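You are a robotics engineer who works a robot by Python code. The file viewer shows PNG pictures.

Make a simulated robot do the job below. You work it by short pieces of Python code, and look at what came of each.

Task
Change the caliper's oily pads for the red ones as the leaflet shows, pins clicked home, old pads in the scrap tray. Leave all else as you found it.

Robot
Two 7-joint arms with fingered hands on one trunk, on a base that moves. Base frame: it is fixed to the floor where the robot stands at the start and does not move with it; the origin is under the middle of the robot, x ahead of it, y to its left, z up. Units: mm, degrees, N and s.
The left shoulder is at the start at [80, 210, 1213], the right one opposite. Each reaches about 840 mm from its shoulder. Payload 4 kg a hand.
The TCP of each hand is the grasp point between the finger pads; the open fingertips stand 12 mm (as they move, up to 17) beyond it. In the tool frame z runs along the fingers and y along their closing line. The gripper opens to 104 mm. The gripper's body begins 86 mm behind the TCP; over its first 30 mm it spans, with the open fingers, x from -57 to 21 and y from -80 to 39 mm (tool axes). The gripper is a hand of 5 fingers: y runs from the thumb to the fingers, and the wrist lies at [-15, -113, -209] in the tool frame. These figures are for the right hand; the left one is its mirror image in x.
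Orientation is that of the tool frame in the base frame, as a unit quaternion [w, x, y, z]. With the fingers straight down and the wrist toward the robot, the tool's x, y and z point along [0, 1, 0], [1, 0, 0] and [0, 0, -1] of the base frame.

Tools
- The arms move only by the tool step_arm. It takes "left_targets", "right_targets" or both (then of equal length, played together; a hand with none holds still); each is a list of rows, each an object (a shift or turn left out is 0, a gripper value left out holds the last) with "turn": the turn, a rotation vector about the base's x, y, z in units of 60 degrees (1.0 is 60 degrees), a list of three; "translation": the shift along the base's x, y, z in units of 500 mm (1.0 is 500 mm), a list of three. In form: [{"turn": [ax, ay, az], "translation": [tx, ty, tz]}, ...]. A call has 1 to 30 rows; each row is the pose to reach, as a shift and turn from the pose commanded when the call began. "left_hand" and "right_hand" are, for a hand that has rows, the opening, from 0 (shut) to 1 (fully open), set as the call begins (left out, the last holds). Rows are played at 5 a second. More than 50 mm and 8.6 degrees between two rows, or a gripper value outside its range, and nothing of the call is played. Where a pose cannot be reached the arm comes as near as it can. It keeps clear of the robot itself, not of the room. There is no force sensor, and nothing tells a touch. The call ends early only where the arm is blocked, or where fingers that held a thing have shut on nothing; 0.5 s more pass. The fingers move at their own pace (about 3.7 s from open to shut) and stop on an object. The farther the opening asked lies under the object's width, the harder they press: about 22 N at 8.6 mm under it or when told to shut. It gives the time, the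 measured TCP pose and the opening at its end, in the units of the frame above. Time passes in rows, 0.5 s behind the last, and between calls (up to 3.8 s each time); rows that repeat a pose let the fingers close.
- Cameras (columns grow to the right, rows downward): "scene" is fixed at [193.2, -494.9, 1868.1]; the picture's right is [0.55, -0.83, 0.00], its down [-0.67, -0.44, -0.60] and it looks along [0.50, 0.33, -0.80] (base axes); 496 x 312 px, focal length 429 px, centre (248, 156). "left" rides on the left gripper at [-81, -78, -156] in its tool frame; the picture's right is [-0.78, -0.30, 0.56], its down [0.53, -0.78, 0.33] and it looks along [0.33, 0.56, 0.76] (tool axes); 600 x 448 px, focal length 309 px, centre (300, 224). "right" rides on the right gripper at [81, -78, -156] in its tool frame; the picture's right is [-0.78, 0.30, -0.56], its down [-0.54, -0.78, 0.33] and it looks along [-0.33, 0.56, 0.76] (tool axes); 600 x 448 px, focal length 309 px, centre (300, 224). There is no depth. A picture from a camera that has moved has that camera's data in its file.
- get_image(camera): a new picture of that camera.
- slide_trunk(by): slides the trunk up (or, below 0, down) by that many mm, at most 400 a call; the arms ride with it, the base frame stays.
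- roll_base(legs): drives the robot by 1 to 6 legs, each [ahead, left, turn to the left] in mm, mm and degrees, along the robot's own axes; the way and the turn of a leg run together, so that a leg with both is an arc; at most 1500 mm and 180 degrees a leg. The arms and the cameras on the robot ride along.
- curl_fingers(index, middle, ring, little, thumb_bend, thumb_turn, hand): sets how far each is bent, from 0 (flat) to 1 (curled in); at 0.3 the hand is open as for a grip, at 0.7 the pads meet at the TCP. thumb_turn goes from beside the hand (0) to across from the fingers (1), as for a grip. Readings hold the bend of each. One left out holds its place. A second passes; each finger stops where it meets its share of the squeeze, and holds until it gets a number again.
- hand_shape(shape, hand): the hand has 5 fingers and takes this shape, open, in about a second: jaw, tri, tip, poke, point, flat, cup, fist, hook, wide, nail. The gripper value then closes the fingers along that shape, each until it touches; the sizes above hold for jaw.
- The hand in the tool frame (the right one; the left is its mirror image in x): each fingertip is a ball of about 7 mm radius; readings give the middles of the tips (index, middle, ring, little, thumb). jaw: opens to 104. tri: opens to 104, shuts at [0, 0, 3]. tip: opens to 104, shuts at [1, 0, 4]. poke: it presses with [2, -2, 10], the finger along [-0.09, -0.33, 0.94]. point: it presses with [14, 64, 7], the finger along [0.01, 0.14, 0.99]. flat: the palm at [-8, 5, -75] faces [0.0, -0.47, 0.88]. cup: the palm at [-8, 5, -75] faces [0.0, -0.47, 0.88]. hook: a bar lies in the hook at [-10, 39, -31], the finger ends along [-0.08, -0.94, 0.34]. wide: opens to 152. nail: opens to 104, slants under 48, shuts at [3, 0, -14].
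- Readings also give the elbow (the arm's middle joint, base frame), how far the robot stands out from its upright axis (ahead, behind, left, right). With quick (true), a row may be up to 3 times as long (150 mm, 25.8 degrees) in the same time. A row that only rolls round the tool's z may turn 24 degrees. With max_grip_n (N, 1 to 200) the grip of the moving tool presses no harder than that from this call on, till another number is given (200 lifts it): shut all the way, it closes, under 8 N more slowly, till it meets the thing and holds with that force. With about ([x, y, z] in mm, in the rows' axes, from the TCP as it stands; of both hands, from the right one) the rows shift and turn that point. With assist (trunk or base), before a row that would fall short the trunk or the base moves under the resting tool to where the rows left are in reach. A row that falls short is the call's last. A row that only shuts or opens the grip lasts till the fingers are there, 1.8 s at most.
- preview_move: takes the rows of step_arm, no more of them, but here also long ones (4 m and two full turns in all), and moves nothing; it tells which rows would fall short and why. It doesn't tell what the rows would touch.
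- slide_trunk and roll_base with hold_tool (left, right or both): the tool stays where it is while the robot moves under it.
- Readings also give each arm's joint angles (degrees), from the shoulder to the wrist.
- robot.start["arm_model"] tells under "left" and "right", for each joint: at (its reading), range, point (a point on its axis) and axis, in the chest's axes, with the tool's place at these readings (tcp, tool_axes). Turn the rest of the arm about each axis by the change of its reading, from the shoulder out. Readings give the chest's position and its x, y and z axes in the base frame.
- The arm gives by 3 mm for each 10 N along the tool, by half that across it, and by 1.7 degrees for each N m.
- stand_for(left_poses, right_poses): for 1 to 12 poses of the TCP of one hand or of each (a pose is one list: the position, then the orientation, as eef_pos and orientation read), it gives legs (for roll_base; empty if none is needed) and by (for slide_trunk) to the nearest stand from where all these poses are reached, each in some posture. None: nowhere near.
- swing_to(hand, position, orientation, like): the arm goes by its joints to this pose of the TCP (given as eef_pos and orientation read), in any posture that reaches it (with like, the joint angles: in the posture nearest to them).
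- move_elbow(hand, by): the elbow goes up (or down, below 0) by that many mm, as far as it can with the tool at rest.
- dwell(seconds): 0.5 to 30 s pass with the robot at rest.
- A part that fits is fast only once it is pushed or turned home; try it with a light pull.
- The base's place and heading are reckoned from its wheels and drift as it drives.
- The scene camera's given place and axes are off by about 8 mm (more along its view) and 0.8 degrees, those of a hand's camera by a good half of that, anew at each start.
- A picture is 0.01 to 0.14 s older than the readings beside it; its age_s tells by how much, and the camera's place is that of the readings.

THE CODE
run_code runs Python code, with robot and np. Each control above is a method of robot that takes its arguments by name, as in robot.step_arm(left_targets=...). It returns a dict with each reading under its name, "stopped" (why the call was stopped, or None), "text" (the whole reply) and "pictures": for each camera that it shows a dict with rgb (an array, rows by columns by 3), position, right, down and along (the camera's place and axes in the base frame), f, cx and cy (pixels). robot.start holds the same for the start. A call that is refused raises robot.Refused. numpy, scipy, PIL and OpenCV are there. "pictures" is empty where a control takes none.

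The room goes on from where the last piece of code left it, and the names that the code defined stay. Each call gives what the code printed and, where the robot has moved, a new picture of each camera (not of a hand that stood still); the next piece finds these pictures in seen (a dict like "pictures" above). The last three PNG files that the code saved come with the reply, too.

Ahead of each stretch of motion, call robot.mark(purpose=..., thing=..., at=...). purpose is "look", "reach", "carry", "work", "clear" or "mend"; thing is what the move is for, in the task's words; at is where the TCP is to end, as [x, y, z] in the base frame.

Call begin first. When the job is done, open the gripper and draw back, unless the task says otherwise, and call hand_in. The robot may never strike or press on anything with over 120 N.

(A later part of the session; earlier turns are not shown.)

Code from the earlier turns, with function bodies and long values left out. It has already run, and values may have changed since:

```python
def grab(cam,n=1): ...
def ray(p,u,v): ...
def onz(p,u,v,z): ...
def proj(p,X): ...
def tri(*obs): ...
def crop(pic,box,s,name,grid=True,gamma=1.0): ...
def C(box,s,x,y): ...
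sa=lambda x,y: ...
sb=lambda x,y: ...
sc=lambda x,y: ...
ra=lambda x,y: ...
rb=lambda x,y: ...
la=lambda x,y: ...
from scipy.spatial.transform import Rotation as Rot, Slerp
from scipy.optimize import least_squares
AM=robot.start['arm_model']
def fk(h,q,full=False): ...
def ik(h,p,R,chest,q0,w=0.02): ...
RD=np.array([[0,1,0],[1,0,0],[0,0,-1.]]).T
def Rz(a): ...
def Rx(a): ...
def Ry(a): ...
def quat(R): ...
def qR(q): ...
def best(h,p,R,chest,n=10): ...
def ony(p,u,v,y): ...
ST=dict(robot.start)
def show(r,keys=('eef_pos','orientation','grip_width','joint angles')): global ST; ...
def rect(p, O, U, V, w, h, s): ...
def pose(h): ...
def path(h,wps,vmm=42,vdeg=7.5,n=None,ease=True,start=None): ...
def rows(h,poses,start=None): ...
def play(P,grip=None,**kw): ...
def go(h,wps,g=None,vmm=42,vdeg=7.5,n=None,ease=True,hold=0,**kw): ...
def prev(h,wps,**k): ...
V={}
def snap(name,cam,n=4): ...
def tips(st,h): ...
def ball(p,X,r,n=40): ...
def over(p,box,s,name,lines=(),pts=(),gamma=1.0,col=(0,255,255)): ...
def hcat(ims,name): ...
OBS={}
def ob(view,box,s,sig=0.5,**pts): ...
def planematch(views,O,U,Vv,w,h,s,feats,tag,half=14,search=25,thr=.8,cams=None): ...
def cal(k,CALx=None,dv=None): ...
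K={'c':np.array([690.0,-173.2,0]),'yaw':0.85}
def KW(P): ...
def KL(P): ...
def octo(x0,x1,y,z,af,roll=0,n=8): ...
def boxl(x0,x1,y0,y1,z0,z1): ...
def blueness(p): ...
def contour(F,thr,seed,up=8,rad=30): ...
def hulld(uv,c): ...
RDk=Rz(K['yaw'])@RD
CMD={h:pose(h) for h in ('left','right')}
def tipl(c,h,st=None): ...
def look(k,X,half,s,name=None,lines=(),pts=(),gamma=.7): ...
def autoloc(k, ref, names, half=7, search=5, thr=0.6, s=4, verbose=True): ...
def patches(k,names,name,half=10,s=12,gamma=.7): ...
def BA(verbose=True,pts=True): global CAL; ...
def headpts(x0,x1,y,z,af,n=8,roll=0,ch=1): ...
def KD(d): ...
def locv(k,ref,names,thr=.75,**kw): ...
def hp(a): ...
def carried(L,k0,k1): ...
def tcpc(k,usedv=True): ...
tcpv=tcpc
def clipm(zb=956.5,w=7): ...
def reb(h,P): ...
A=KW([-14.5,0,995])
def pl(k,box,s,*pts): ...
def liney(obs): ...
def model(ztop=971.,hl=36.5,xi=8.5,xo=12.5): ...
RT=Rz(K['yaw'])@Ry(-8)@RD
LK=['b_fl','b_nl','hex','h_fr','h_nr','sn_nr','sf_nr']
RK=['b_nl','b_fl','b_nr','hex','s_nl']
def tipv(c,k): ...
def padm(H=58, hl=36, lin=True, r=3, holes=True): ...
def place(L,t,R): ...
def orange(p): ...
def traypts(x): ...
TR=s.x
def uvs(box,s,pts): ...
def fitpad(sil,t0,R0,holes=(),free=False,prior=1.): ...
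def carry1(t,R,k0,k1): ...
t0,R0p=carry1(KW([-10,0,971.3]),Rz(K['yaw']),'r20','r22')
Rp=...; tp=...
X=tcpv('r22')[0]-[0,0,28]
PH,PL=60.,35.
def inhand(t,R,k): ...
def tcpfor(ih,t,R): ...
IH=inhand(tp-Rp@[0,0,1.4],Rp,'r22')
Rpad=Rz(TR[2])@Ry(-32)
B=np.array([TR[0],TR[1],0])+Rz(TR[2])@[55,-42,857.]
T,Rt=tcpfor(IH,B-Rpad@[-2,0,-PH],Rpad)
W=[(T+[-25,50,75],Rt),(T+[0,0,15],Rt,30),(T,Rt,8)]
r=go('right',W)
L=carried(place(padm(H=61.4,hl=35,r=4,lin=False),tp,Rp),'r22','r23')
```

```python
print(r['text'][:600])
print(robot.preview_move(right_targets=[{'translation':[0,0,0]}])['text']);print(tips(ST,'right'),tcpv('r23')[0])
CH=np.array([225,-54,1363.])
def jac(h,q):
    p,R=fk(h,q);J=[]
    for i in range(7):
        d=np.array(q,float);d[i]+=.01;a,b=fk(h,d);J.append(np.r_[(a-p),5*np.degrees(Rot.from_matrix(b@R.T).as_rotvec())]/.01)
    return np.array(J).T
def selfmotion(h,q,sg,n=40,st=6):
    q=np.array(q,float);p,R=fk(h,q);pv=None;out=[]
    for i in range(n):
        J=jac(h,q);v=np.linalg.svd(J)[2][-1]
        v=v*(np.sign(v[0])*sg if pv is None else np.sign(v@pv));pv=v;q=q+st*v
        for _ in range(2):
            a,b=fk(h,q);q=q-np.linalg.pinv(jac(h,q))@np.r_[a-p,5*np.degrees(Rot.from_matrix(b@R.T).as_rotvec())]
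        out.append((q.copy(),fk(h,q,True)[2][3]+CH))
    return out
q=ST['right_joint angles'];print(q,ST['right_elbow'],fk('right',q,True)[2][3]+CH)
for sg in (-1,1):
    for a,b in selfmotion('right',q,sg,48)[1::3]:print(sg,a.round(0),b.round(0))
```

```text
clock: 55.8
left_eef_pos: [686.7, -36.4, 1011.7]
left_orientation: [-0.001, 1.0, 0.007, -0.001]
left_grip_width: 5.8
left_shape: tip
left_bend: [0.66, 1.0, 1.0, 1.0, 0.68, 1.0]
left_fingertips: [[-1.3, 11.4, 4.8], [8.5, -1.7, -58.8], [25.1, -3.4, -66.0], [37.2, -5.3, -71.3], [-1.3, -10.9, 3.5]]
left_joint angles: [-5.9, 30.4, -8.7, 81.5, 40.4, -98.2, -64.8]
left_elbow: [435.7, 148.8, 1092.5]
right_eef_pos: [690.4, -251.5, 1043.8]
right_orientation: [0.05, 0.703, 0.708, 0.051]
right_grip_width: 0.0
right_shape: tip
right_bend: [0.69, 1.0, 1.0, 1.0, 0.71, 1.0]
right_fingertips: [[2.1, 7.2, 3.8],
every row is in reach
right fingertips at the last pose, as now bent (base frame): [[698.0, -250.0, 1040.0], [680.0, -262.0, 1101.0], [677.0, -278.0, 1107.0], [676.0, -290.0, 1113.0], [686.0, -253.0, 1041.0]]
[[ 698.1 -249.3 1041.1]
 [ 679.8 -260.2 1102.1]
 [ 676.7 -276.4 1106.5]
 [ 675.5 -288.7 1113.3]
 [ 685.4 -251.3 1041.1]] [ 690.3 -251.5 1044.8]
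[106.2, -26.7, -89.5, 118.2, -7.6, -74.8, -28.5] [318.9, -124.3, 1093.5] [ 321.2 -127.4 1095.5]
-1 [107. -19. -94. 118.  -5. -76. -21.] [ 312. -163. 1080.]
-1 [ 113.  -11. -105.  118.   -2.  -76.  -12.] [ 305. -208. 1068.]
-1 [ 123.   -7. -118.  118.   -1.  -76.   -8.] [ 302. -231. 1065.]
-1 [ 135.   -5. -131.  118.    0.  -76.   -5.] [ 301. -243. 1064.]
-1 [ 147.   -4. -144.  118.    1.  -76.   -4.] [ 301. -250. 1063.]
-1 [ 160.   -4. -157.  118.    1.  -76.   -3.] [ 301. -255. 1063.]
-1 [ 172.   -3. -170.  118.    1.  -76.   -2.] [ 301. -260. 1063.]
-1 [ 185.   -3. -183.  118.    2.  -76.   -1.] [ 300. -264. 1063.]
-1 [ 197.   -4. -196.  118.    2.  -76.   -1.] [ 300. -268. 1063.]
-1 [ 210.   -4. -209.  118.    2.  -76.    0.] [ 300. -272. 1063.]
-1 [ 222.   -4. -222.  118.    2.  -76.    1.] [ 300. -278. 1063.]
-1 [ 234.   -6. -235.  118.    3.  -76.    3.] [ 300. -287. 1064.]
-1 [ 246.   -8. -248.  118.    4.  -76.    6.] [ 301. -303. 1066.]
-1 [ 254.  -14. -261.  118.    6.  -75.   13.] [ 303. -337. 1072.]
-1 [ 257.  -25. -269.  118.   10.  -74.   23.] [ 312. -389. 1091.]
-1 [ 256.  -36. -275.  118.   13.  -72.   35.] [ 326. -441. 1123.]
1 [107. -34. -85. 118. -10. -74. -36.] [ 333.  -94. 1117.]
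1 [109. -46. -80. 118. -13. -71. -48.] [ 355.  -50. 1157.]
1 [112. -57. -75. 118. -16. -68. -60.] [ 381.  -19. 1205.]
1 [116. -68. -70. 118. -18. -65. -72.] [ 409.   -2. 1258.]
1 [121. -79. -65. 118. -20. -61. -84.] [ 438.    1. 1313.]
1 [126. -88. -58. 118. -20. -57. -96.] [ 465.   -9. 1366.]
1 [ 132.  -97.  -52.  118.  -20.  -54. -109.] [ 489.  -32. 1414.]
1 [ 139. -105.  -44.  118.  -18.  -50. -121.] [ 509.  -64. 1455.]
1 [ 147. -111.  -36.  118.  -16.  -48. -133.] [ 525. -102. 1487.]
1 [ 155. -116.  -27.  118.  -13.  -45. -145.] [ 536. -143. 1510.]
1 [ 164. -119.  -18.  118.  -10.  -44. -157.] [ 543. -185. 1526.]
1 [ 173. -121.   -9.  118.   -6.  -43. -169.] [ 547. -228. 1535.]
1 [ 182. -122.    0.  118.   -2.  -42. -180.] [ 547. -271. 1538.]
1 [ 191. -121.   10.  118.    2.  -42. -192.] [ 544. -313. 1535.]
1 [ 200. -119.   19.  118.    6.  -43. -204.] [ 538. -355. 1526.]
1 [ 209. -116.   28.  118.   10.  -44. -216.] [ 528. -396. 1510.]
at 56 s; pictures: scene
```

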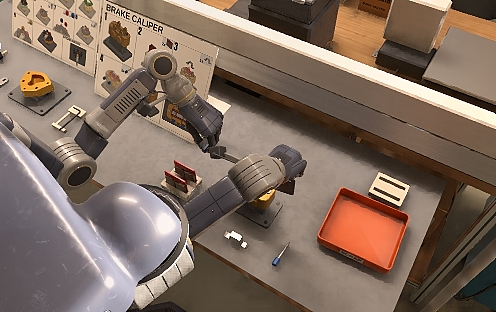

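```python
t_,R_=tcpv('r23');CMD['right']=(t_+[0.2,-0.8,-1.2],R_)
def check(P):
    ok=True
    for h,p in P.items():
        if len(p)>30:p=p[::-2][::-1]
        t=robot.preview_move(**{h+'_targets':rows(h,p)})['text']
        if not t.startswith('every row'):print(t);ok=False
    return ok
_play=play
def play(P,grip=None,**kw):
    assert check(P),'preview failed'
    r=_play(P,grip,**kw)
    for h in P: assert np.linalg.norm(pose(h)[0]-CMD[h][0])<8 and not r['stopped'],r['text']
    return r
W=[([765,-268,1030],CMD['right'][1]),([790,-420,985],Slerp([0,1],Rot.from_matrix([CMD['right'][1],Rt]))(.6).as_matrix()),(T+[0,0,15],Rt,30),(T,Rt,8)]
prev('right',W)
```

```text
right hand would fall short: row 1, 2, 3, 4, 5, 6, 7, 8, 9, 10 (row 1: joint 1 at its end (1 is at the shoulder); short by 20.0 mm and 0.0 degrees; another posture of the arm reaches the last pose; with assist the robot looks for a place from which the rows are in reach)
right fingertips at the last pose, as now bent (base frame): [[812.0, -499.0, 908.0], [765.0, -510.0, 950.0], [758.0, -526.0, 952.0], [753.0, -538.0, 956.0], [802.0, -500.0, 901.0]]
at 56 s; pictures: scene
```

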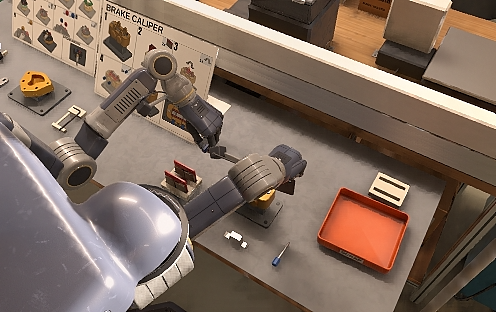

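```python
def simq(h,q,poses,ch=None,sub=4):
    ch=CH if ch is None else ch
    q=np.array(q,float);out=[]
    for p,R in poses:
        for j in range(sub+1):
            a,b=fk(h,q);e=np.r_[a+ch-p,5*np.degrees(Rot.from_matrix(b@R.T).as_rotvec())]
            q=q-np.linalg.pinv(jac(h,q))@e/max(1,sub-j)
        out.append(q.copy())
    return np.array(out)
st=V['r17']['cmd']
print('hist check',simq('right',V['r17']['st']['right_joint angles'],path('right',[([595,-195,990],Rz(55)@RD),(A+[-8,0,8],Rz(6)@RD),(A,RDk)],start=st))[-1],V['r18']['st']['right_joint angles'])
q0=np.array(ST['right_joint angles']);P1=T+[-5,10,70]
for q2 in (25,32,40):
    s=least_squares(lambda q:np.r_[fk('right',q)[0]+CH-P1,5*np.degrees(Rot.from_matrix(fk('right',q)[1]@Rt.T).as_rotvec()),q[1]-q2],[90,30,-60,80,0,-40,0]);q1=s.x
    print(q2,q1,np.abs(s.fun).max().round(2))
    print([(np.round(fk('right',q0+(q1-q0)*a)[0]+CH).tolist(),round(np.degrees(Rot.from_matrix(fk('right',q0+(q1-q0)*a)[1]@R_.T).magnitude()))) for a in (.15,.3,.5,.7,.85)])
    back=path('right',[([730,-330,1000],RT),(KW([10,0,1000]),RT),(KW([10,0,970]),RT),(KW([10,0,1040]),RT)],start=(P1,Rt))
    print(simq('right',q1,back)[[5,-5,-3,-1]])
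```

```text
hist check [ 51.1  13.5 -75.  109.6  -2.5 -79.5  26.3] [52.2, 14.3, -76.1, 110.2, -2.0, -80.3, 26.9]
25 [ 81.9  25.  -63.1  69.6  95.  -22.6 -72.9] 0.0
[([708.0, -237.0, 1013.0], 11), ([722.0, -236.0, 984.0], 18), ([740.0, -265.0, 958.0], 23), ([763.0, -332.0, 950.0], 25), ([782.0, -404.0, 957.0], 27)]
[[ 74.   16.9 -72.4 104.6  15.2 -64.2   2.6]
 [ 57.7   9.8 -78.5 108.9  -7.1 -69.   23.5]
 [ 62.5   3.4 -80.7 105.6 -10.8 -63.4  19.8]
 [ 47.9  18.9 -73.9 113.1  -3.1 -78.4  30.4]]
32 [ 87.   32.  -78.3  69.6 110.4 -15.4 -77.9] 0.0
[([715.0, -228.0, 1022.0], 14), ([732.0, -219.0, 1000.0], 23), ([750.0, -242.0, 977.0], 30), ([771.0, -311.0, 966.0], 31), ([787.0, -391.0, 966.0], 30)]
[[  48.1   98.5 -140.8  104.6  187.2   35.5  -60.3]
 [  28.9   92.9 -135.1  108.9  198.9   57.   -59.4]
 [  27.2   88.3 -136.6  105.5  195.9   57.9  -58.1]
 [  29.    99.8 -131.   113.1  206.3   57.3  -61.9]]
40 [ 88.3  40.  -91.   69.6 -34.7   8.9  78.4] 0.0
[([710.0, -296.0, 1013.0], 11), ([732.0, -340.0, 989.0], 20), ([762.0, -393.0, 974.0], 29), ([786.0, -436.0, 970.0], 33), ([797.0, -463.0, 972.0], 33)]
[[  59.9   86.1 -127.   104.6   16.2  -39.1   91.8]
 [  41.8   76.5 -121.2  108.9   15.4  -63.2   97.6]
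 [  40.3   72.8 -123.3  105.5   11.6  -62.7   99.4]
 [  41.2   81.3 -116.1  113.1   22.4  -66.6   95.3]]
at 56 s; pictures: none, as the robot has not moved
```

```python
def ik2(h,p,R,j,val,seed):
    s=least_squares(lambda q:np.r_[fk(h,q)[0]+CH-p,5*np.degrees(Rot.from_matrix(fk(h,q)[1]@R.T).as_rotvec()),q[j]-val],seed);return s.x
Rm=Rz(-3)@Ry(-15)@RD
for P1 in (np.array([775,-440,1030.]),):
  for q2 in (35,45,55,65):
    q1=ik2('right',P1,Rm,1,q2,[70,40,-80,90,20,-60,30]);print(q2,q1)
    print('  ',[(np.round(fk('right',q0+(q1-q0)*a)[0]+CH).tolist(),round(np.degrees(Rot.from_matrix(fk('right',q0+(q1-q0)*a)[1]@R_.T).magnitude()))) for a in (.15,.3,.5,.7,.85)])
    dn=path('right',[(T+[0,0,15],Rt,30),(T,Rt,8)],start=(P1,Rm));Q=simq('right',q1,dn);print('  dn',Q[[-4,-1]].round().tolist())
    back=path('right',[(T+[0,0,60],Rt),([730,-330,1000],RT),(KW([10,0,1000]),RT),(KW([10,0,970]),RT)],start=(T,Rt))
    Q=simq('right',Q[-1],back);print('  back',Q[[2,5,-1]].round().tolist())
```

```text
35 [ 76.3  35.  -66.1  90.6  35.7 -52.1  -3.6]
   [([686.0, -264.0, 1013.0], 2), ([687.0, -284.0, 986.0], 3), ([695.0, -324.0, 966.0], 3), ([716.0, -372.0, 970.0], 2), ([742.0, -408.0, 992.0], 3)]
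  dn [[73.0, 26.0, -55.0, 57.0, 112.0, -24.0, -94.0], [68.0, 24.0, -48.0, 51.0, 120.0, -27.0, -105.0]]
  back [[83.0, 31.0, -70.0, 68.0, 94.0, -20.0, -65.0], [87.0, 26.0, -77.0, 94.0, 34.0, -44.0, -9.0], [69.0, 6.0, -90.0, 105.0, -10.0, -63.0, 23.0]]
45 [ 81.   45.  -80.1  90.6  38.8 -45.8   7.5]
   [([692.0, -263.0, 1018.0], 2), ([696.0, -282.0, 993.0], 3), ([705.0, -319.0, 974.0], 3), ([723.0, -367.0, 975.0], 2), ([746.0, -405.0, 994.0], 4)]
  dn [[74.0, 58.0, -122.0, 57.0, 74.0, 26.0, 5.0], [72.0, 56.0, -123.0, 51.0, 72.0, 31.0, 8.0]]
  back [[80.0, 62.0, -116.0, 68.0, 79.0, 16.0, -5.0], [78.0, 18.0, -60.0, 94.0, 33.0, -49.0, -19.0], [57.0, 1.0, -74.0, 105.0, -12.0, -62.0, 17.0]]
55 [ 82.   55.  -90.8  90.6  40.3 -39.4  18.9]
   [([696.0, -263.0, 1021.0], 2), ([702.0, -279.0, 998.0], 4), ([711.0, -314.0, 977.0], 4), ([728.0, -361.0, 977.0], 3), ([748.0, -401.0, 995.0], 4)]
  dn [[78.0, 51.0, -110.0, 57.0, 51.0, 20.0, 14.0], [76.0, 49.0, -111.0, 51.0, 51.0, 25.0, 15.0]]
  back [[84.0, 54.0, -107.0, 68.0, 53.0, 9.0, 10.0], [89.0, 42.0, -94.0, 94.0, 33.0, -35.0, 12.0], [65.0, 23.0, -98.0, 105.0, -5.0, -65.0, 41.0]]
65 [  80.9   65.  -100.2   90.6   39.7  -32.9   32. ]
   [([699.0, -262.0, 1024.0], 3), ([707.0, -275.0, 1001.0], 5), ([715.0, -307.0, 979.0], 5), ([730.0, -355.0, 976.0], 4), ([748.0, -397.0, 993.0], 5)]
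  dn [[80.0, 47.0, -103.0, 57.0, 32.0, 16.0, 25.0], [78.0, 45.0, -102.0, 51.0, 32.0, 22.0, 24.0]]
  back [[84.0, 52.0, -103.0, 68.0, 33.0, 7.0, 26.0], [87.0, 52.0, -102.0, 94.0, 29.0, -30.0, 28.0], [61.0, 33.0, -103.0, 105.0, -2.0, -66.0, 53.0]]
at 56 s; pictures: none, as the robot has not moved
```

```python
def traypose(ih,yl,yaw=30,lean=28,xl=45):
    Rpad=Rz(yaw)@Ry(-lean)
    B=np.array([TR[0],TR[1],0])+Rz(TR[2])@[xl,yl,857.]
    return tcpfor(ih,B-Rpad@[-2,0,-PH],Rpad)
T,Rt=traypose(IH,-28,yaw=28);print(T)
pp=np.vstack(place(padm(H=60,hl=35,lin=False,holes=False),*IH))
def clr(q):
    p,R=fk('right',q);X=KL(pp@R.T+p+CH);d=np.maximum(np.abs(X-[0,0,900])-[36,60,72],0);return np.linalg.norm(d,axis=1).min()
for P1,Rm in ((np.array([790,-470,1075.]),Rz(15)@Ry(-12)@RD),(np.array([780,-420,1090.]),Rz(10)@Ry(-8)@RD),(np.array([790,-490,1040.]),Rz(0)@Ry(-15)@RD)):
  for q2 in (65,80):
    q1=ik2('right',P1,Rm,1,q2,[70,40,-80,90,20,-60,30]);print(P1,q2,q1,'clear',min(clr(q0+(q1-q0)*a) for a in np.linspace(0,1,21)).round(1),clr(q0).round(1))
    print('  ',[(np.round(fk('right',q0+(q1-q0)*a)[0]+CH).tolist()) for a in (.15,.3,.5,.7,.85)])
    dn=path('right',[(T+[0,0,15],Rt,30),(T,Rt,8)],start=(P1,Rm));Q=simq('right',q1,dn);print('  dn',Q[[-4,-1]].round().tolist())
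    back=path('right',[(T+[0,0,60],Rt),([730,-330,1000],RT),(KW([10,0,1000]),RT),(KW([10,0,970]),RT)],start=(T,Rt))
    Q=simq('right',Q[-1],back);print('  back',Q[[2,5,-1]].round().tolist())
```

```text
[ 799.3 -496.1  908.4]
[ 790. -470. 1075.] 65 [ 76.8  65.  -81.2  77.   81.9 -46.2 -24.3] clear 0.0 18.9
   [[692.0, -250.0, 1006.0], [690.0, -265.0, 971.0], [692.0, -311.0, 946.0], [713.0, -376.0, 960.0], [745.0, -428.0, 1003.0]]
  dn [[67.0, 41.0, -57.0, 38.0, 119.0, -50.0, -99.0], [63.0, 41.0, -53.0, 31.0, 123.0, -52.0, -106.0]]
  back [[75.0, 42.0, -64.0, 54.0, 111.0, -45.0, -83.0], [88.0, 42.0, -89.0, 91.0, 51.0, -38.0, -8.0], [67.0, 17.0, -96.0, 105.0, -7.0, -65.0, 35.0]]
[ 790. -470. 1075.] 80 [  76.6   80.  -100.2   77.   101.5  -31.2  -25. ] clear 0.0 18.9
   [[701.0, -237.0, 1015.0], [699.0, -237.0, 981.0], [693.0, -272.0, 950.0], [707.0, -344.0, 957.0], [740.0, -408.0, 997.0]]
  dn [[69.0, 44.0, -67.0, 38.0, 129.0, -47.0, -102.0], [65.0, 43.0, -64.0, 31.0, 133.0, -50.0, -108.0]]
  back [[77.0, 46.0, -75.0, 54.0, 122.0, -41.0, -86.0], [86.0, 60.0, -105.0, 91.0, 48.0, -24.0, 15.0], [61.0, 32.0, -102.0, 105.0, -2.0, -66.0, 52.0]]
[ 780. -420. 1090.] 65 [ 74.8  65.  -81.2  88.4  64.6 -52.3   0. ] clear 0.0 18.9
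   [[688.0, -258.0, 1013.0], [687.0, -275.0, 986.0], [692.0, -315.0, 972.0], [714.0, -365.0, 990.0], [742.0, -398.0, 1029.0]]
  dn [[67.0, 41.0, -56.0, 39.0, 119.0, -50.0, -99.0], [63.0, 41.0, -53.0, 31.0, 122.0, -52.0, -106.0]]
  back [[75.0, 42.0, -64.0, 54.0, 110.0, -45.0, -83.0], [88.0, 41.0, -88.0, 91.0, 51.0, -38.0, -9.0], [67.0, 17.0, -96.0, 105.0, -7.0, -64.0, 35.0]]
[ 780. -420. 1090.] 80 [ 75.   80.  -96.9  88.4  75.1 -38.2   7.3] clear 0.0 18.9
   [[696.0, -252.0, 1020.0], [697.0, -261.0, 994.0], [699.0, -295.0, 976.0], [714.0, -347.0, 988.0], [741.0, -388.0, 1026.0]]
  dn [[69.0, 43.0, -64.0, 39.0, 126.0, -48.0, -101.0], [65.0, 42.0, -60.0, 31.0, 129.0, -51.0, -107.0]]
  back [[76.0, 45.0, -72.0, 54.0, 118.0, -42.0, -85.0], [86.0, 55.0, -101.0, 91.0, 51.0, -28.0, 7.0], [63.0, 27.0, -100.0, 105.0, -4.0, -66.0, 47.0]]
[ 790. -490. 1040.] 65 [ 80.4  65.  -92.9  80.5  62.6 -31.6   4. ] clear 0.0 18.9
   [[700.0, -255.0, 1015.0], [705.0, -269.0, 983.0], [711.0, -310.0, 955.0], [728.0, -376.0, 955.0], [753.0, -433.0, 983.0]]
  dn [[68.0, 42.0, -62.0, 38.0, 125.0, -48.0, -101.0], [64.0, 42.0, -59.0, 31.0, 128.0, -51.0, -107.0]]
  back [[76.0, 44.0, -70.0, 54.0, 117.0, -43.0, -84.0], [87.0, 53.0, -99.0, 91.0, 51.0, -30.0, 4.0], [64.0, 26.0, -99.0, 105.0, -5.0, -65.0, 45.0]]
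[ 790. -490. 1040.] 80 [  77.2   80.  -110.1   80.5   66.3  -17.7   19.8] clear 0.0 18.9
   [[707.0, -247.0, 1020.0], [713.0, -249.0, 989.0], [712.0, -282.0, 953.0], [723.0, -352.0, 945.0], [748.0, -420.0, 973.0]]
  dn [[67.0, 40.0, -56.0, 38.0, 120.0, -50.0, -100.0], [63.0, 41.0, -54.0, 31.0, 123.0, -52.0, -106.0]]
  back [[75.0, 42.0, -64.0, 54.0, 111.0, -45.0, -83.0], [88.0, 42.0, -89.0, 91.0, 51.0, -38.0, -8.0], [67.0, 17.0, -96.0, 105.0, -7.0, -65.0, 36.0]]
at 56 s; pictures: none, as the robot has not moved
```

```python
R_=CMD['right'][1]
def sl(a,Ra,Rb):return Slerp([0,1],Rot.from_matrix([Ra,Rb]))(a).as_matrix()
T,Rt=traypose(IH,-30,yaw=22,xl=40);print(T)
for W in ([([675,-330,1020],R_),([690,-450,990],sl(.3,R_,Rt)),(T+[-15,0,50],Rt),(T+[0,0,12],Rt,25),(T,Rt,8)],
          [([690,-330,1020],sl(.3,R_,Rt)),([720,-440,990],sl(.7,R_,Rt)),(T+[-15,0,50],Rt),(T+[0,0,12],Rt,25),(T,Rt,8)]):
    print(simq('right',q0,path('right',W)).round()[::2]);prev('right',W)
```

```text
[ 793.4 -496.2  908.4]
[[ 108.  -25.  -88.  117.   -4.  -75.  -30.]
 [ 119.  -18.  -86.  114.   10.  -77.  -39.]
 [ 153.  -19. -100.  102.   24.  -80.  -59.]
 [ 176.  -28. -106.   84.   32.  -82.  -79.]
 [ 194.  -38. -110.   56.   37.  -79.  -99.]
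 [ 200.  -39. -111.   44.   37.  -74. -107.]
 [ 201.  -39. -111.   41.   37.  -73. -108.]]
right hand would fall short: row 2, 3, 4 (row 2: joint 1 at its end (1 is at the shoulder); short by 33.0 mm and 0.0 degrees; another posture of the arm reaches the last pose; with assist the robot looks for a place from which the rows are in reach)
right fingertips at the last pose, as now bent (base frame): [[801.0, -493.0, 909.0], [762.0, -516.0, 954.0], [760.0, -533.0, 957.0], [759.0, -546.0, 961.0], [791.0, -497.0, 904.0]]
[[ 107.  -24.  -87.  117.   -2.  -73.  -31.]
 [ 113.  -13.  -77.  111.   25.  -70.  -45.]
 [ 158.  -16. -103.   96.   41.  -75.  -67.]
 [ 187.  -32. -112.   70.   40.  -80.  -89.]
 [ 198.  -38. -114.   49.   40.  -75. -103.]
 [ 202.  -38. -114.   42.   39.  -72. -107.]]
every row is in reach
right fingertips at the last pose, as now bent (base frame): [[801.0, -493.0, 909.0], [762.0, -516.0, 954.0], [760.0, -533.0, 957.0], [759.0, -546.0, 961.0], [791.0, -497.0, 904.0]]
at 56 s; pictures: scene
```

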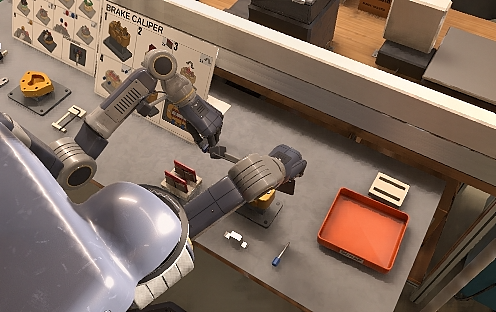

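```python
def simq(h,q,poses,ch=None,sub=4):
    ch=CH if ch is None else ch;lo,hi=np.array(AM[h]['range']).T
    q=np.array(q,float);out=[]
    for p,R in poses:
        for j in range(sub+2):
            a,b=fk(h,q);e=np.r_[a+ch-p,5*np.degrees(Rot.from_matrix(b@R.T).as_rotvec())]/max(1,sub-j);J=jac(h,q)
            d=-J.T@np.linalg.solve(J@J.T+1e-3*np.eye(6),e);bad=(q+d>hi-1)|(q+d<lo+1)
            if bad.any():J[:,bad]=0;d=-J.T@np.linalg.solve(J@J.T+1e-2*np.eye(6),e)
            q=np.clip(q+d,lo+.5,hi-.5)
        out.append(np.r_[q,np.linalg.norm(fk(h,q)[0]+ch-p)])
    return np.array(out)
def mk(dx):return [([690+dx,-332,1020],sl(.33,R_,Rt)),([720+dx,-440,990],sl(.7,R_,Rt)),(T+[-15,0,50],Rt),(T+[0,0,12],Rt,25),(T,Rt,8)]
oks=[check({'right':path('right',mk(dx),vmm=36)}) for dx in (0,-6,-12)];print(oks)
print(simq('right',q0,path('right',mk(-6),vmm=36)).round()[::2])
assert all(oks)
robot.mark(purpose='carry',thing='near oily pad',at=T.tolist())
r=go('right',mk(-6),vmm=36);print(r['right_fingertips'])
snap('l24','left');snap('r24','right')
L=carried(place(padm(H=61.4,hl=35,r=4,lin=False),tp,Rp),'r22','r24');print(np.vstack(L)[:,2].min())
look('r24',T,110,4,'a.png',L+traypts(TR),gamma=.7)
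```

```text
[True, True, True]
[[ 106.  -25.  -86.  118.   -2.  -74.  -32.    0.]
 [ 106.  -14.  -72.  114.   23.  -70.  -44.    0.]
 [ 106.    5.  -69.  101.   49.  -61.  -48.    0.]
 [  95.   21.  -64.   83.   74.  -50.  -61.    0.]
 [  77.   32.  -53.   57.  101.  -47.  -85.    0.]
 [  68.   34.  -48.   44.  110.  -46.  -98.    0.]
 [  66.   34.  -47.   41.  112.  -47. -100.    0.]]
t 59.3 stopped None
  left eef_pos=[686.8, -39.1, 1011.5] orientation=[-0.001, 1.0, 0.007, -0.001] grip_width=5.6 joint angles=[-6.0, 30.4, -8.7, 81.4, 40.3, -98.1, -64.8]
  right eef_pos=[792.0, -494.9, 907.6] orientation=[0.168, 0.594, 0.744, 0.254] grip_width=0.0 joint angles=[63.6, 31.0, -36.3, 43.3, 102.5, -49.6, -98.5]
    right meas-cmd [-1.4  1.3 -0.8] [-0.19, -0.22, -0.03]
[[0.0, 7.8, 3.5], [-8.6, -2.3, -59.2], [-24.7, -4.8, -64.1], [-37.0, -5.1, -71.0], [1.4, -5.0, 2.3]]
857.1789971992595
r24 box (184, 156) s 4
at 59 s; pictures: scene, right, a.png
```

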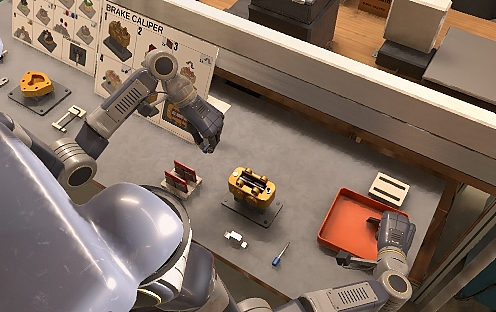

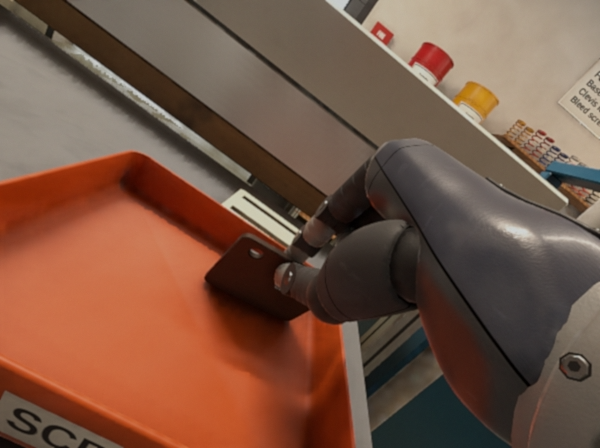

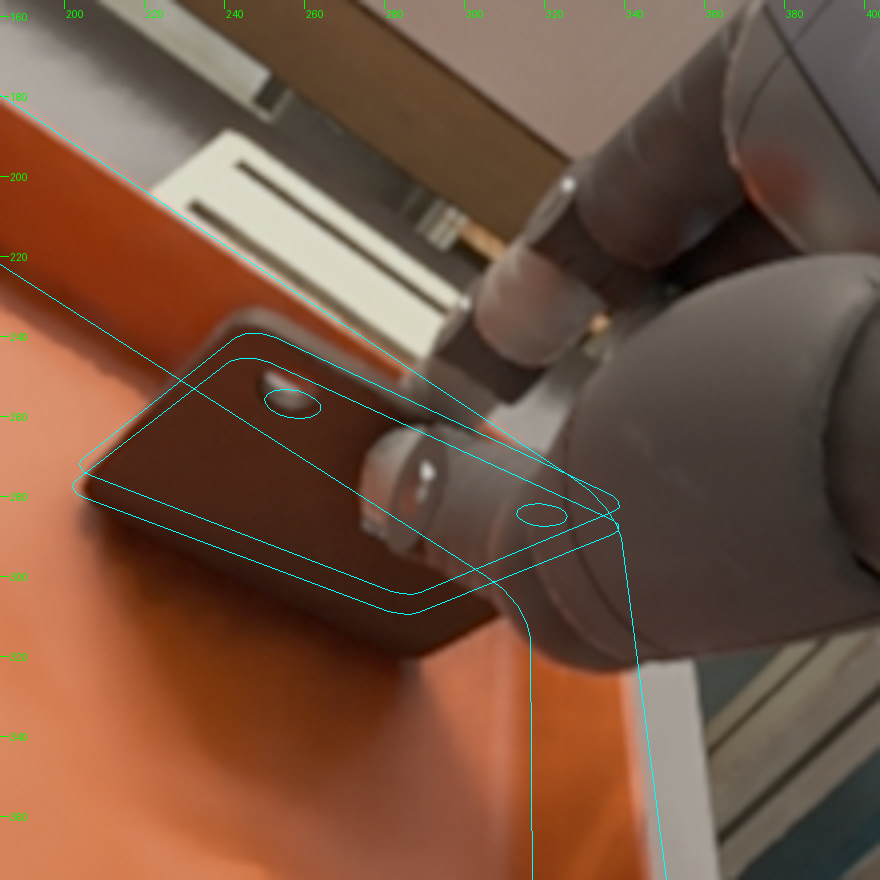

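```python
def laydown(thing):
    c,Rc=CMD['right'];b=Rc[:,1]*[1,1,0];b/=np.linalg.norm(b)
    robot.mark(purpose='clear',thing=thing,at=(c+[-20,15,55]).tolist())
    p=path('right',[(c-b*8-[0,0,5],None)],n=7,ease=False);p+=path('right',[(c-b*14+[0,0,22],None,14),(c+[-22,12,55],None,25)],start=p[-1])
    return play({'right':p},{'right':48})
r=laydown('near oily pad')
snap('r25','right')
q0=np.array(ST['right_joint angles']);print(ST['right_elbow'])
RF=Rz(K['yaw']-3)@Ry(-6)@RD
Wb=[([735,-330,1005],sl(.5,CMD['right'][1],RF)),(KW([10,-15,1003]),RF),(KW([10,0,970]),RF,10),(KW([10,0,1040]),RF,15)]
print(simq('right',q0,path('right',Wb)).round()[::3])
for a,b in selfmotion('right',q0,1,16)[1::3]:print(a.round(0),b.round(0),simq('right',a,path('right',Wb[:3])).round()[-1])
```

```text
t 62.7 stopped None
  left eef_pos=[686.7, -39.0, 1011.6] orientation=[-0.001, 1.0, 0.007, -0.001] grip_width=5.9 joint angles=[-6.0, 30.4, -8.7, 81.3, 40.3, -98.0, -64.8]
  right eef_pos=[772.1, -483.5, 962.3] orientation=[0.168, 0.594, 0.744, 0.254] grip_width=48.7 joint angles=[74.3, 26.1, -43.0, 62.4, 91.2, -50.8, -82.4]
    right meas-cmd [ 0.7  0.7 -1.1] [-0.19, -0.22, -0.03]
[318.0, -382.6, 1086.2]
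[[ 76.  24. -45.  68.  85. -49. -76.   0.]
 [ 78.   8. -53.  97.  43. -52. -38.   0.]
 [ 65.  -1. -66. 110.  -0. -61.   1.   0.]
 [ 51.  10. -73. 107.  -9. -71.  27.   0.]
 [ 52.   7. -74. 104. -12. -67.  27.   0.]
 [ 46.  14. -72. 109.  -7. -76.  31.   0.]]
[ 79.  28. -52.  62.  96. -48. -83.] [ 313. -395. 1094.] [ 57.  10. -81. 104. -11. -68.  30.   0.]
[ 84.  33. -65.  62. 106. -43. -84.] [ 301. -418. 1107.] [  94.   -7. -106.  104.  -16.  -64.   13.    0.]
[ 87.  38. -76.  62. 117. -38. -87.] [ 292. -443. 1124.] [ 58.  11. -83. 104. -10. -68.  32.   0.]
[ 88.  43. -86.  62. 129. -33. -92.] [ 289. -466. 1143.] [  16.   96. -146.  104.   22.  -54.  136.    0.]
[ 88.  48. -94.  62. 143. -30. -98.] [ 289. -486. 1163.] [  16.   96. -146.  104.   22.  -54.  136.    0.]
at 63 s; pictures: scene, right
```

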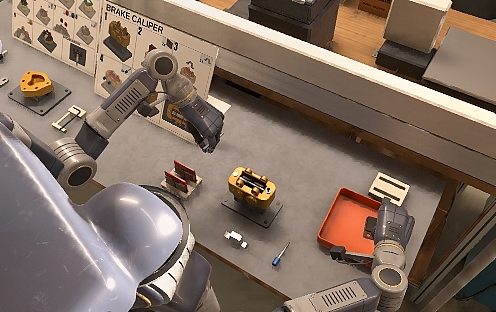

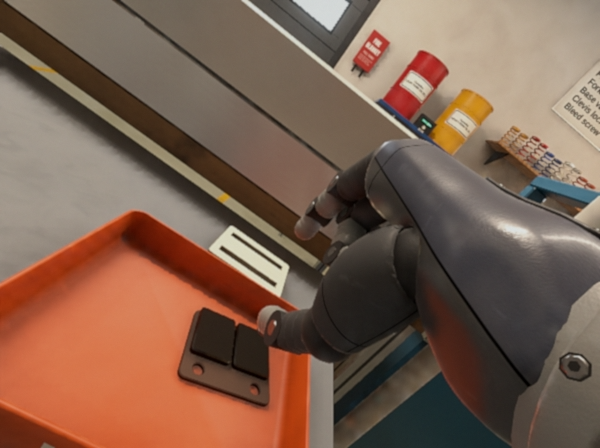

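```python
A=KW([10.8,0,990])
Wb=[([785,-410,1005],Rz(15)@Ry(-6)@RD),(A+[4,-25,12],Rz(3)@Ry(-6)@RD),(A,RT,20)]
Q=simq('right',q0,path('right',Wb));print(Q.round()[::2]);assert Q[:,1].min()>3
robot.mark(purpose='reach',thing='far oily pad',at=KW([10.8,0,970]).tolist())
r=go('right',Wb,g=14);print(r['right_fingertips'])
snap('l26','left',4);snap('r26','right',4)
locv('l26','l12',LK);locv('r26','r19',RK)
print(KL(tcpv('r26')[0]),KL(tipv(cal('r26'),'r26')[1]),np.degrees(Rot.from_matrix(tcpv('r26')[1]@RT.T).as_rotvec()))
look('l26',KW([0,0,975]),45,10,'a.png',model()[:1]+tipv(cal('l26'),'r26')[0],gamma=.55)
look('r26',KW([0,5,960]),55,9,'b.png',model()[:1]+tipv(cal('r26'),'r26')[0],gamma=.5)
```

```text
[[ 74.  28. -45.  64.  86. -50. -76.   0.]
 [ 71.  33. -53.  74.  65. -52. -47.   0.]
 [ 64.  40. -57.  79.  50. -61. -24.   0.]
 [ 64.  31. -61.  92.  34. -64.  -9.   0.]
 [ 61.  18. -68. 105.  14. -68.   5.   0.]
 [ 55.  11. -72. 109.  -2. -70.  18.   0.]
 [ 54.   6. -74. 107. -10. -67.  21.   0.]]
t 66.2 stopped None
  left eef_pos=[685.9, -38.0, 1011.3] orientation=[-0.001, 1.0, 0.007, -0.001] grip_width=6.0 joint angles=[-6.0, 30.5, -8.7, 81.3, 40.3, -98.1, -64.8]
  right eef_pos=[701.2, -172.5, 991.0] orientation=[0.051, 0.697, 0.713, 0.05] grip_width=13.5 joint angles=[54.9, 5.7, -74.3, 108.0, -9.8, -66.9, 20.8]
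    right meas-cmd [0.7 0.6 1. ] [-0.17, -0.2, 0.37]
[[0.6, 13.5, 4.1], [-8.2, -4.1, -46.6], [-24.8, -6.7, -55.3], [-35.8, -7.5, -61.6], [-0.2, -15.0, 3.4]]
l26 loc 7 pts rms 0.18 [-0.08, 0.17, -0.24, 0.06, 0.06, -0.01]
r26 loc 5 pts rms 0.39 [0.49, -0.02, 1.61, 0.05, -0.23, 0.1]
[ 12.8   0.3 991.8] [[ 26.8   1.  989.7]
 [ -1.5  -0.  986.3]] [ 0.  -0.4  0.4]
l26 box (233, 113) s 10
r26 box (198, 242) s 9
at 66 s; pictures: scene, right, a.png, b.png
```

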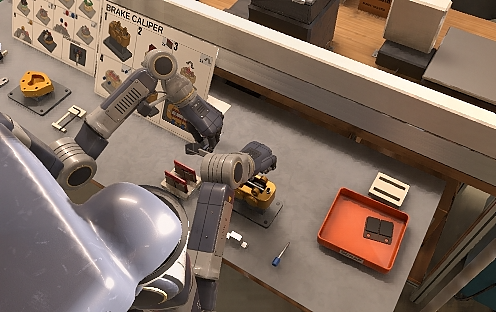

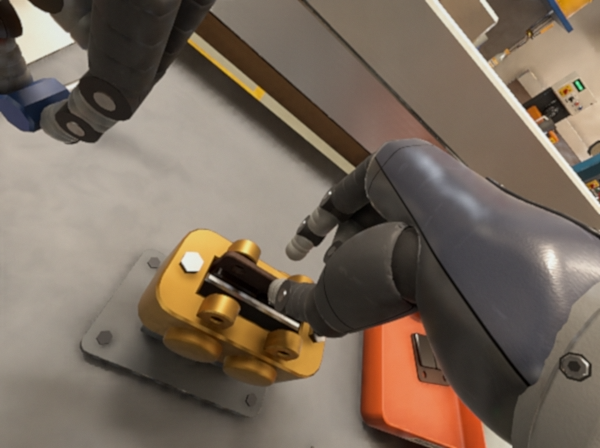

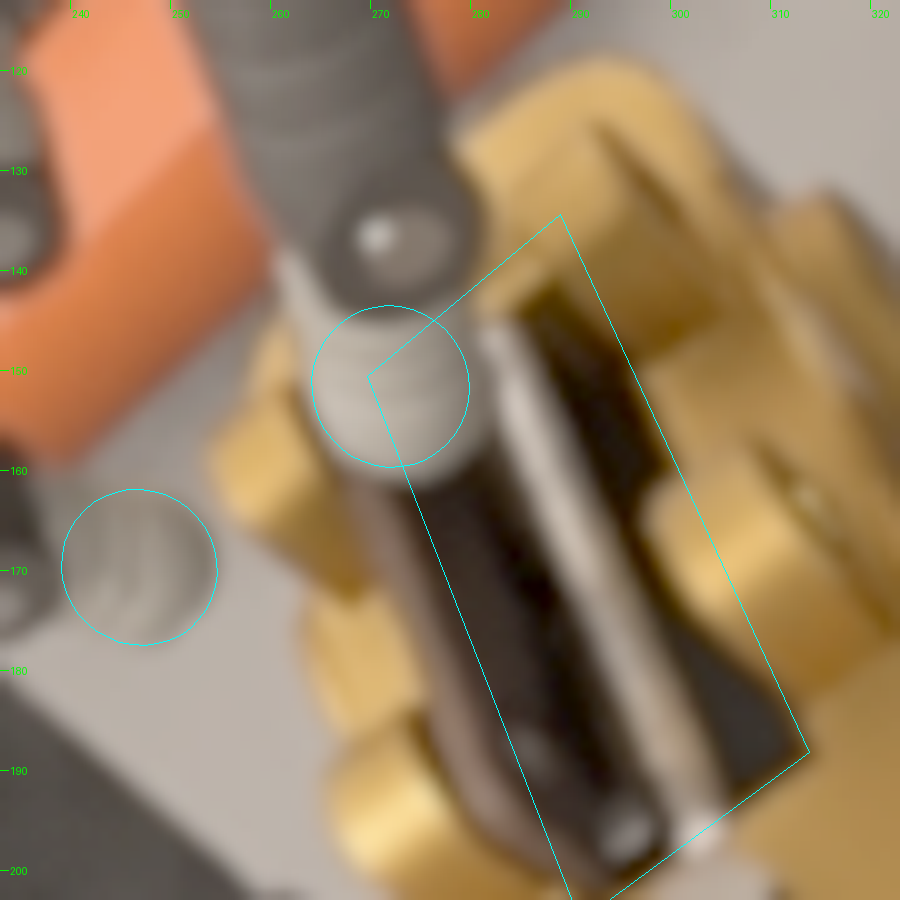

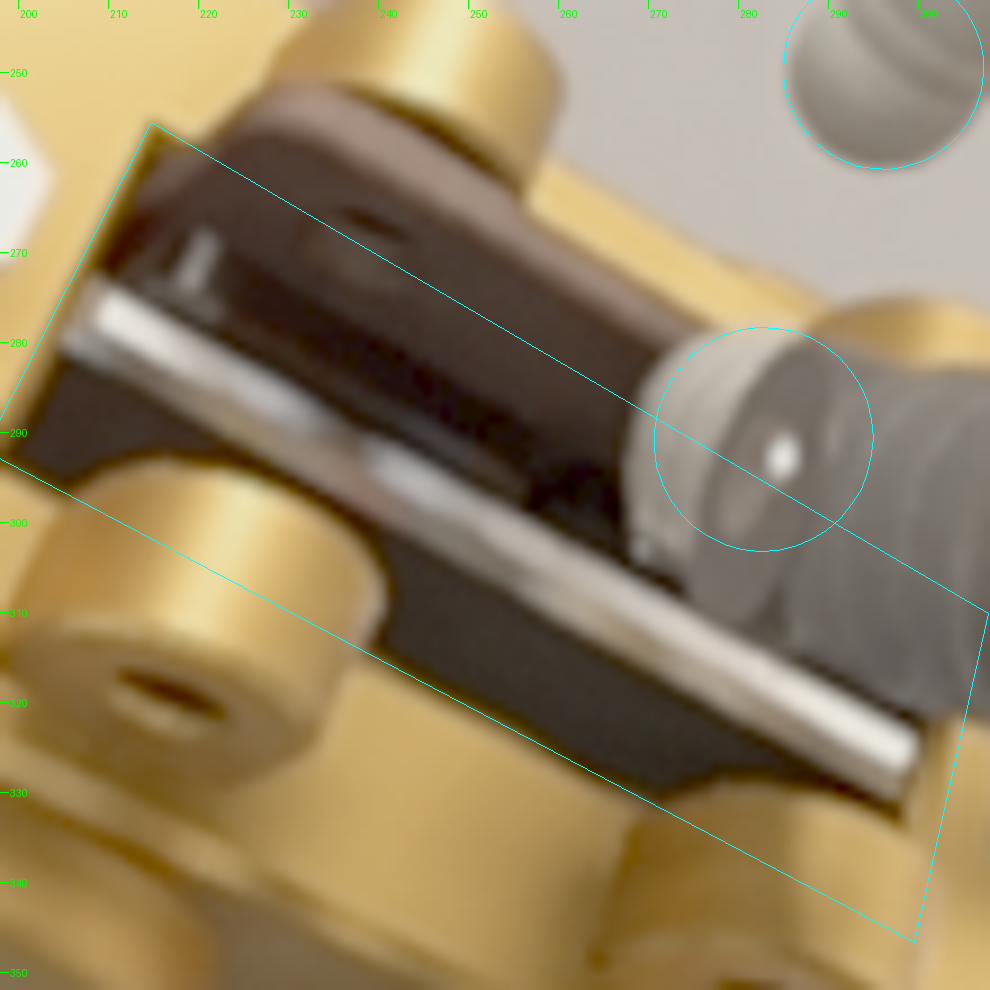

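```python
G=CMD['right'][0]+KD([-2.3,-0.3,-21.5])
q0=np.array(ST['right_joint angles'])
T,Rt=traypose(IH,42,yaw=15,xl=40,lean=26);T=T+[0,0,1];print(T)
Wt=[(G+[0,0,66],RT,13),(G+[55,-70,72],sl(.1,RT,Rt),35),(T+[-12,25,65],sl(.8,RT,Rt),36),(T+[0,0,12],Rt,25),(T,Rt,8)]
print(simq('right',q0,path('right',[(G,RT,6)]+Wt)).round()[::2])
robot.mark(purpose='reach',thing='far oily pad',at=G.tolist())
r=go('right',[(G+[0,0,12],None,8),(G,None,6)])
r=play({'right':[CMD['right']]*4},{'right':0},max_grip_n=10);print(r['right_fingertips'])
FAR_GRASP=CMD['right']
snap('l27','left',4);snap('r27','right',4)
locv('l27','l12',LK);locv('r27','r19',RK)
print(KL(tcpv('r27')[0]),KL(tipv(cal('r27'),'r27')[1]))
PF=place(padm(H=60,hl=35,r=4,lin=False,holes=-1),KW([11.2,0,971.8]),Rz(K['yaw']+180))
look('l27',KW([0,0,970]),45,10,'a.png',PF+tipv(cal('l27'),'r27')[0],gamma=.55)
look('r27',KW([5,5,965]),55,9,'b.png',PF+tipv(cal('r27'),'r27')[0],gamma=.5)
```

```text
[ 788.  -421.2  910.2]
[[ 55.   5. -74. 107. -10. -66.  21.   0.]
 [ 58.   1. -74. 105. -12. -62.  17.   0.]
 [ 58.  -0. -74. 105. -12. -62.  16.   0.]
 [ 54.   7. -75. 109.  -9. -68.  22.   0.]
 [ 48.  14. -72. 112.  -6. -76.  27.   0.]
 [ 49.  19. -69. 110.   0. -74.  25.   0.]
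 [ 58.  22. -66. 105.  12. -64.  14.   0.]
 [ 75.  18. -67.  98.  27. -49. -10.   0.]
 [ 86.  19. -70.  86.  54. -35. -37.   0.]
 [ 83.  22. -69.  71.  84. -28. -67.   0.]
 [ 79.  21. -65.  65.  95. -28. -81.   0.]]
t 67.6 stopped None
  left eef_pos=[685.9, -37.9, 1011.4] orientation=[-0.001, 1.0, 0.007, -0.001] grip_width=6.0 joint angles=[-6.0, 30.5, -8.7, 81.3, 40.3, -98.1, -64.8]
  right eef_pos=[698.7, -173.5, 968.5] orientation=[0.05, 0.698, 0.712, 0.051] grip_width=13.5 joint angles=[58.2, -1.5, -72.7, 105.6, -12.2, -61.0, 14.4]
    right meas-cmd [ 0.5 -0.  -0. ] [0.0, -0.19, 0.22]
t 69.7 stopped None
  left eef_pos=[686.0, -38.0, 1011.3] orientation=[-0.001, 1.0, 0.007, -0.001] grip_width=6.6 joint angles=[-6.0, 30.5, -8.7, 81.3, 40.3, -98.1, -64.8]
  right eef_pos=[698.7, -173.4, 968.2] orientation=[0.05, 0.698, 0.713, 0.05] grip_width=0.0 joint angles=[58.2, -1.6, -72.7, 105.5, -12.2, -61.0, 14.4]
    right meas-cmd [ 0.5  0.1 -0.3] [-0.08, -0.11, 0.29]
[[0.6, 8.3, 3.3], [-8.0, -2.5, -57.6], [-24.2, -7.0, -64.0], [-36.1, -7.1, -69.6], [0.3, -6.4, 3.4]]
l27 loc 6 pts rms 0.18 [-0.07, 0.12, -0.31, 0.06, 0.06, -0.01]
r27 loc 5 pts rms 0.34 [0.25, -0.17, 1.7, 0.01, -0.16, 0.05]
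[ 10.4  -0.3 969.6] [[ 19.1   0.3 967.5]
 [  4.6  -0.1 965.3]]
l27 box (236, 116) s 10
r27 box (225, 217) s 9
at 70 s; pictures: scene, right, a.png, b.png
```

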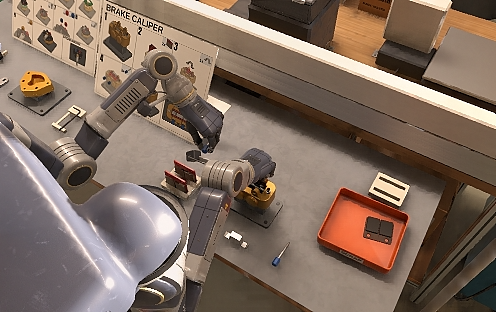

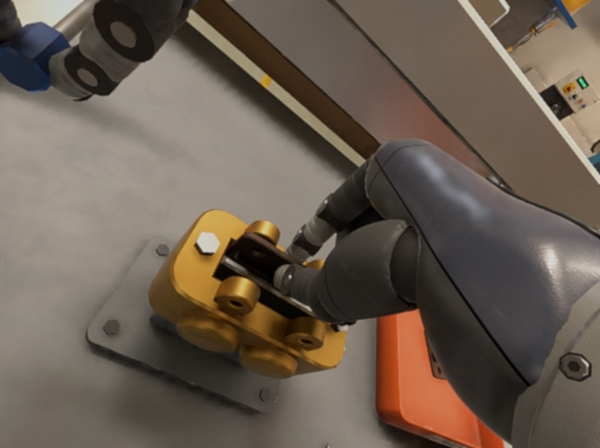

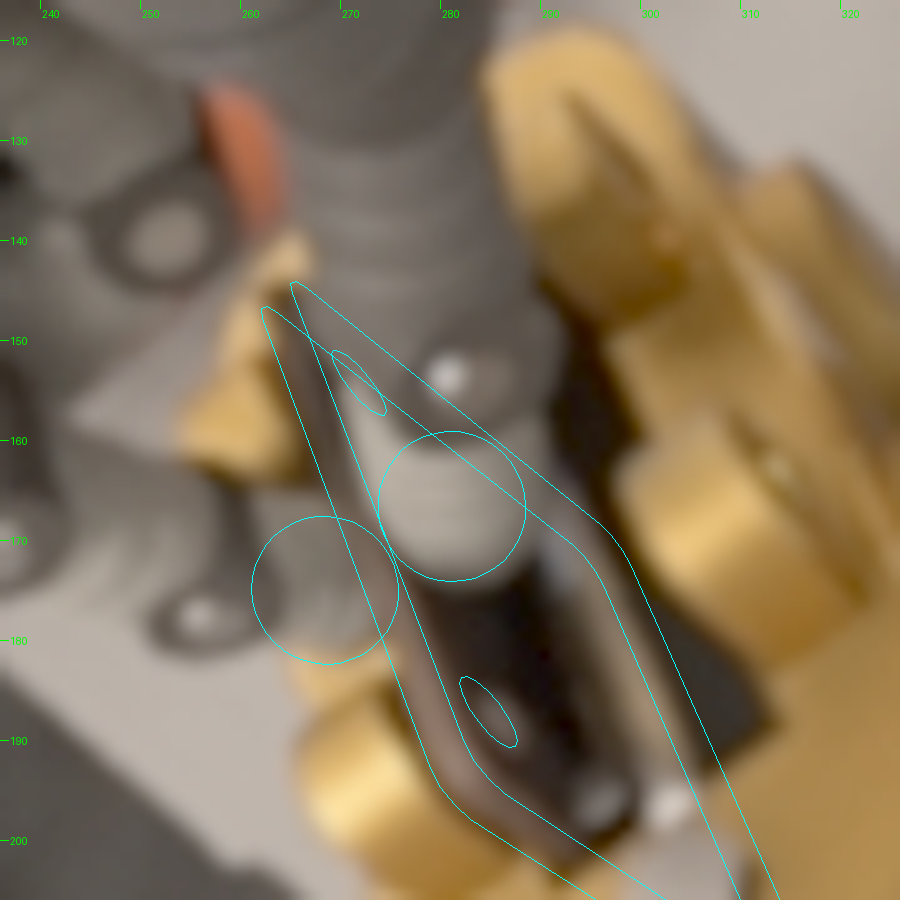

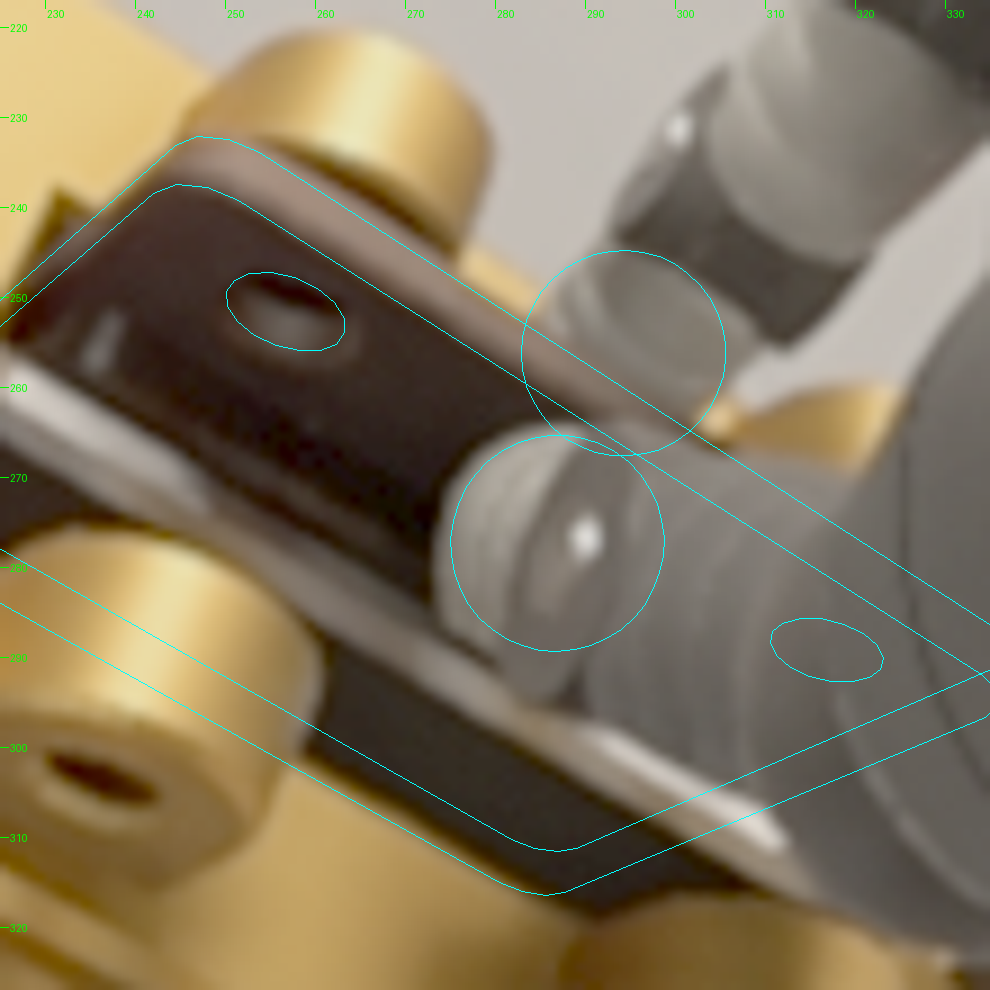

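```python
F0=FAR_GRASP[0]
robot.mark(purpose='carry',thing='far oily pad',at=T.tolist())
r=go('right',[(F0+[0,0,68],None,11),(F0+[30,-35,74],None,25)]);print(r['right_fingertips'])
snap('l28','left',6);snap('r28','right',6)
locv('l28','l12',LK);locv('r28','r19',RK)
L=carried(PF,'r27','r28')
X=tcpv('r28')[0]-[0,0,28]
look('r28',X,(70,55),8,'a.png',L,gamma=.6);look('l28',X,50,8,'b.png',L,gamma=.6)
hcat([look('r28',KW([0,0,957]),55,6,None,model()[:1],gamma=.6),look('l28',KW([0,0,957]),41,8,None,model()[:1],gamma=.6)],'c.png')
```

```text
t 72.8 stopped None
  left eef_pos=[686.0, -38.3, 1011.2] orientation=[-0.001, 1.0, 0.007, -0.001] grip_width=6.3 joint angles=[-6.0, 30.4, -8.7, 81.3, 40.3, -98.0, -64.8]
  right eef_pos=[729.2, -208.9, 1039.3] orientation=[0.05, 0.698, 0.713, 0.05] grip_width=0.0 joint angles=[48.7, 21.8, -67.0, 109.5, 3.5, -75.2, 24.1]
    right meas-cmd [ 1.  -0.4 -3.2] [-0.08, -0.11, 0.29]
[[1.0, 6.5, 3.8], [-7.8, -2.5, -58.0], [-24.3, -4.5, -65.0], [-37.0, -4.8, -70.9], [0.3, -6.4, 3.4]]
l28 loc 7 pts rms 0.13 [-0.3, 0.01, -0.28, 0.09, 0.0, -0.1]
r28 loc 3 pts rms 0.50 [0.69, -0.44, -0.03, 0.09, -0.16, -0.12]
r28 box (198, 226) s 8
l28 box (161, 91) s 8
r28 box (106, 279) s 6
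l28 box (248, 127) s 8
at 73 s; pictures: scene, right, a.png, b.png, c.png
```

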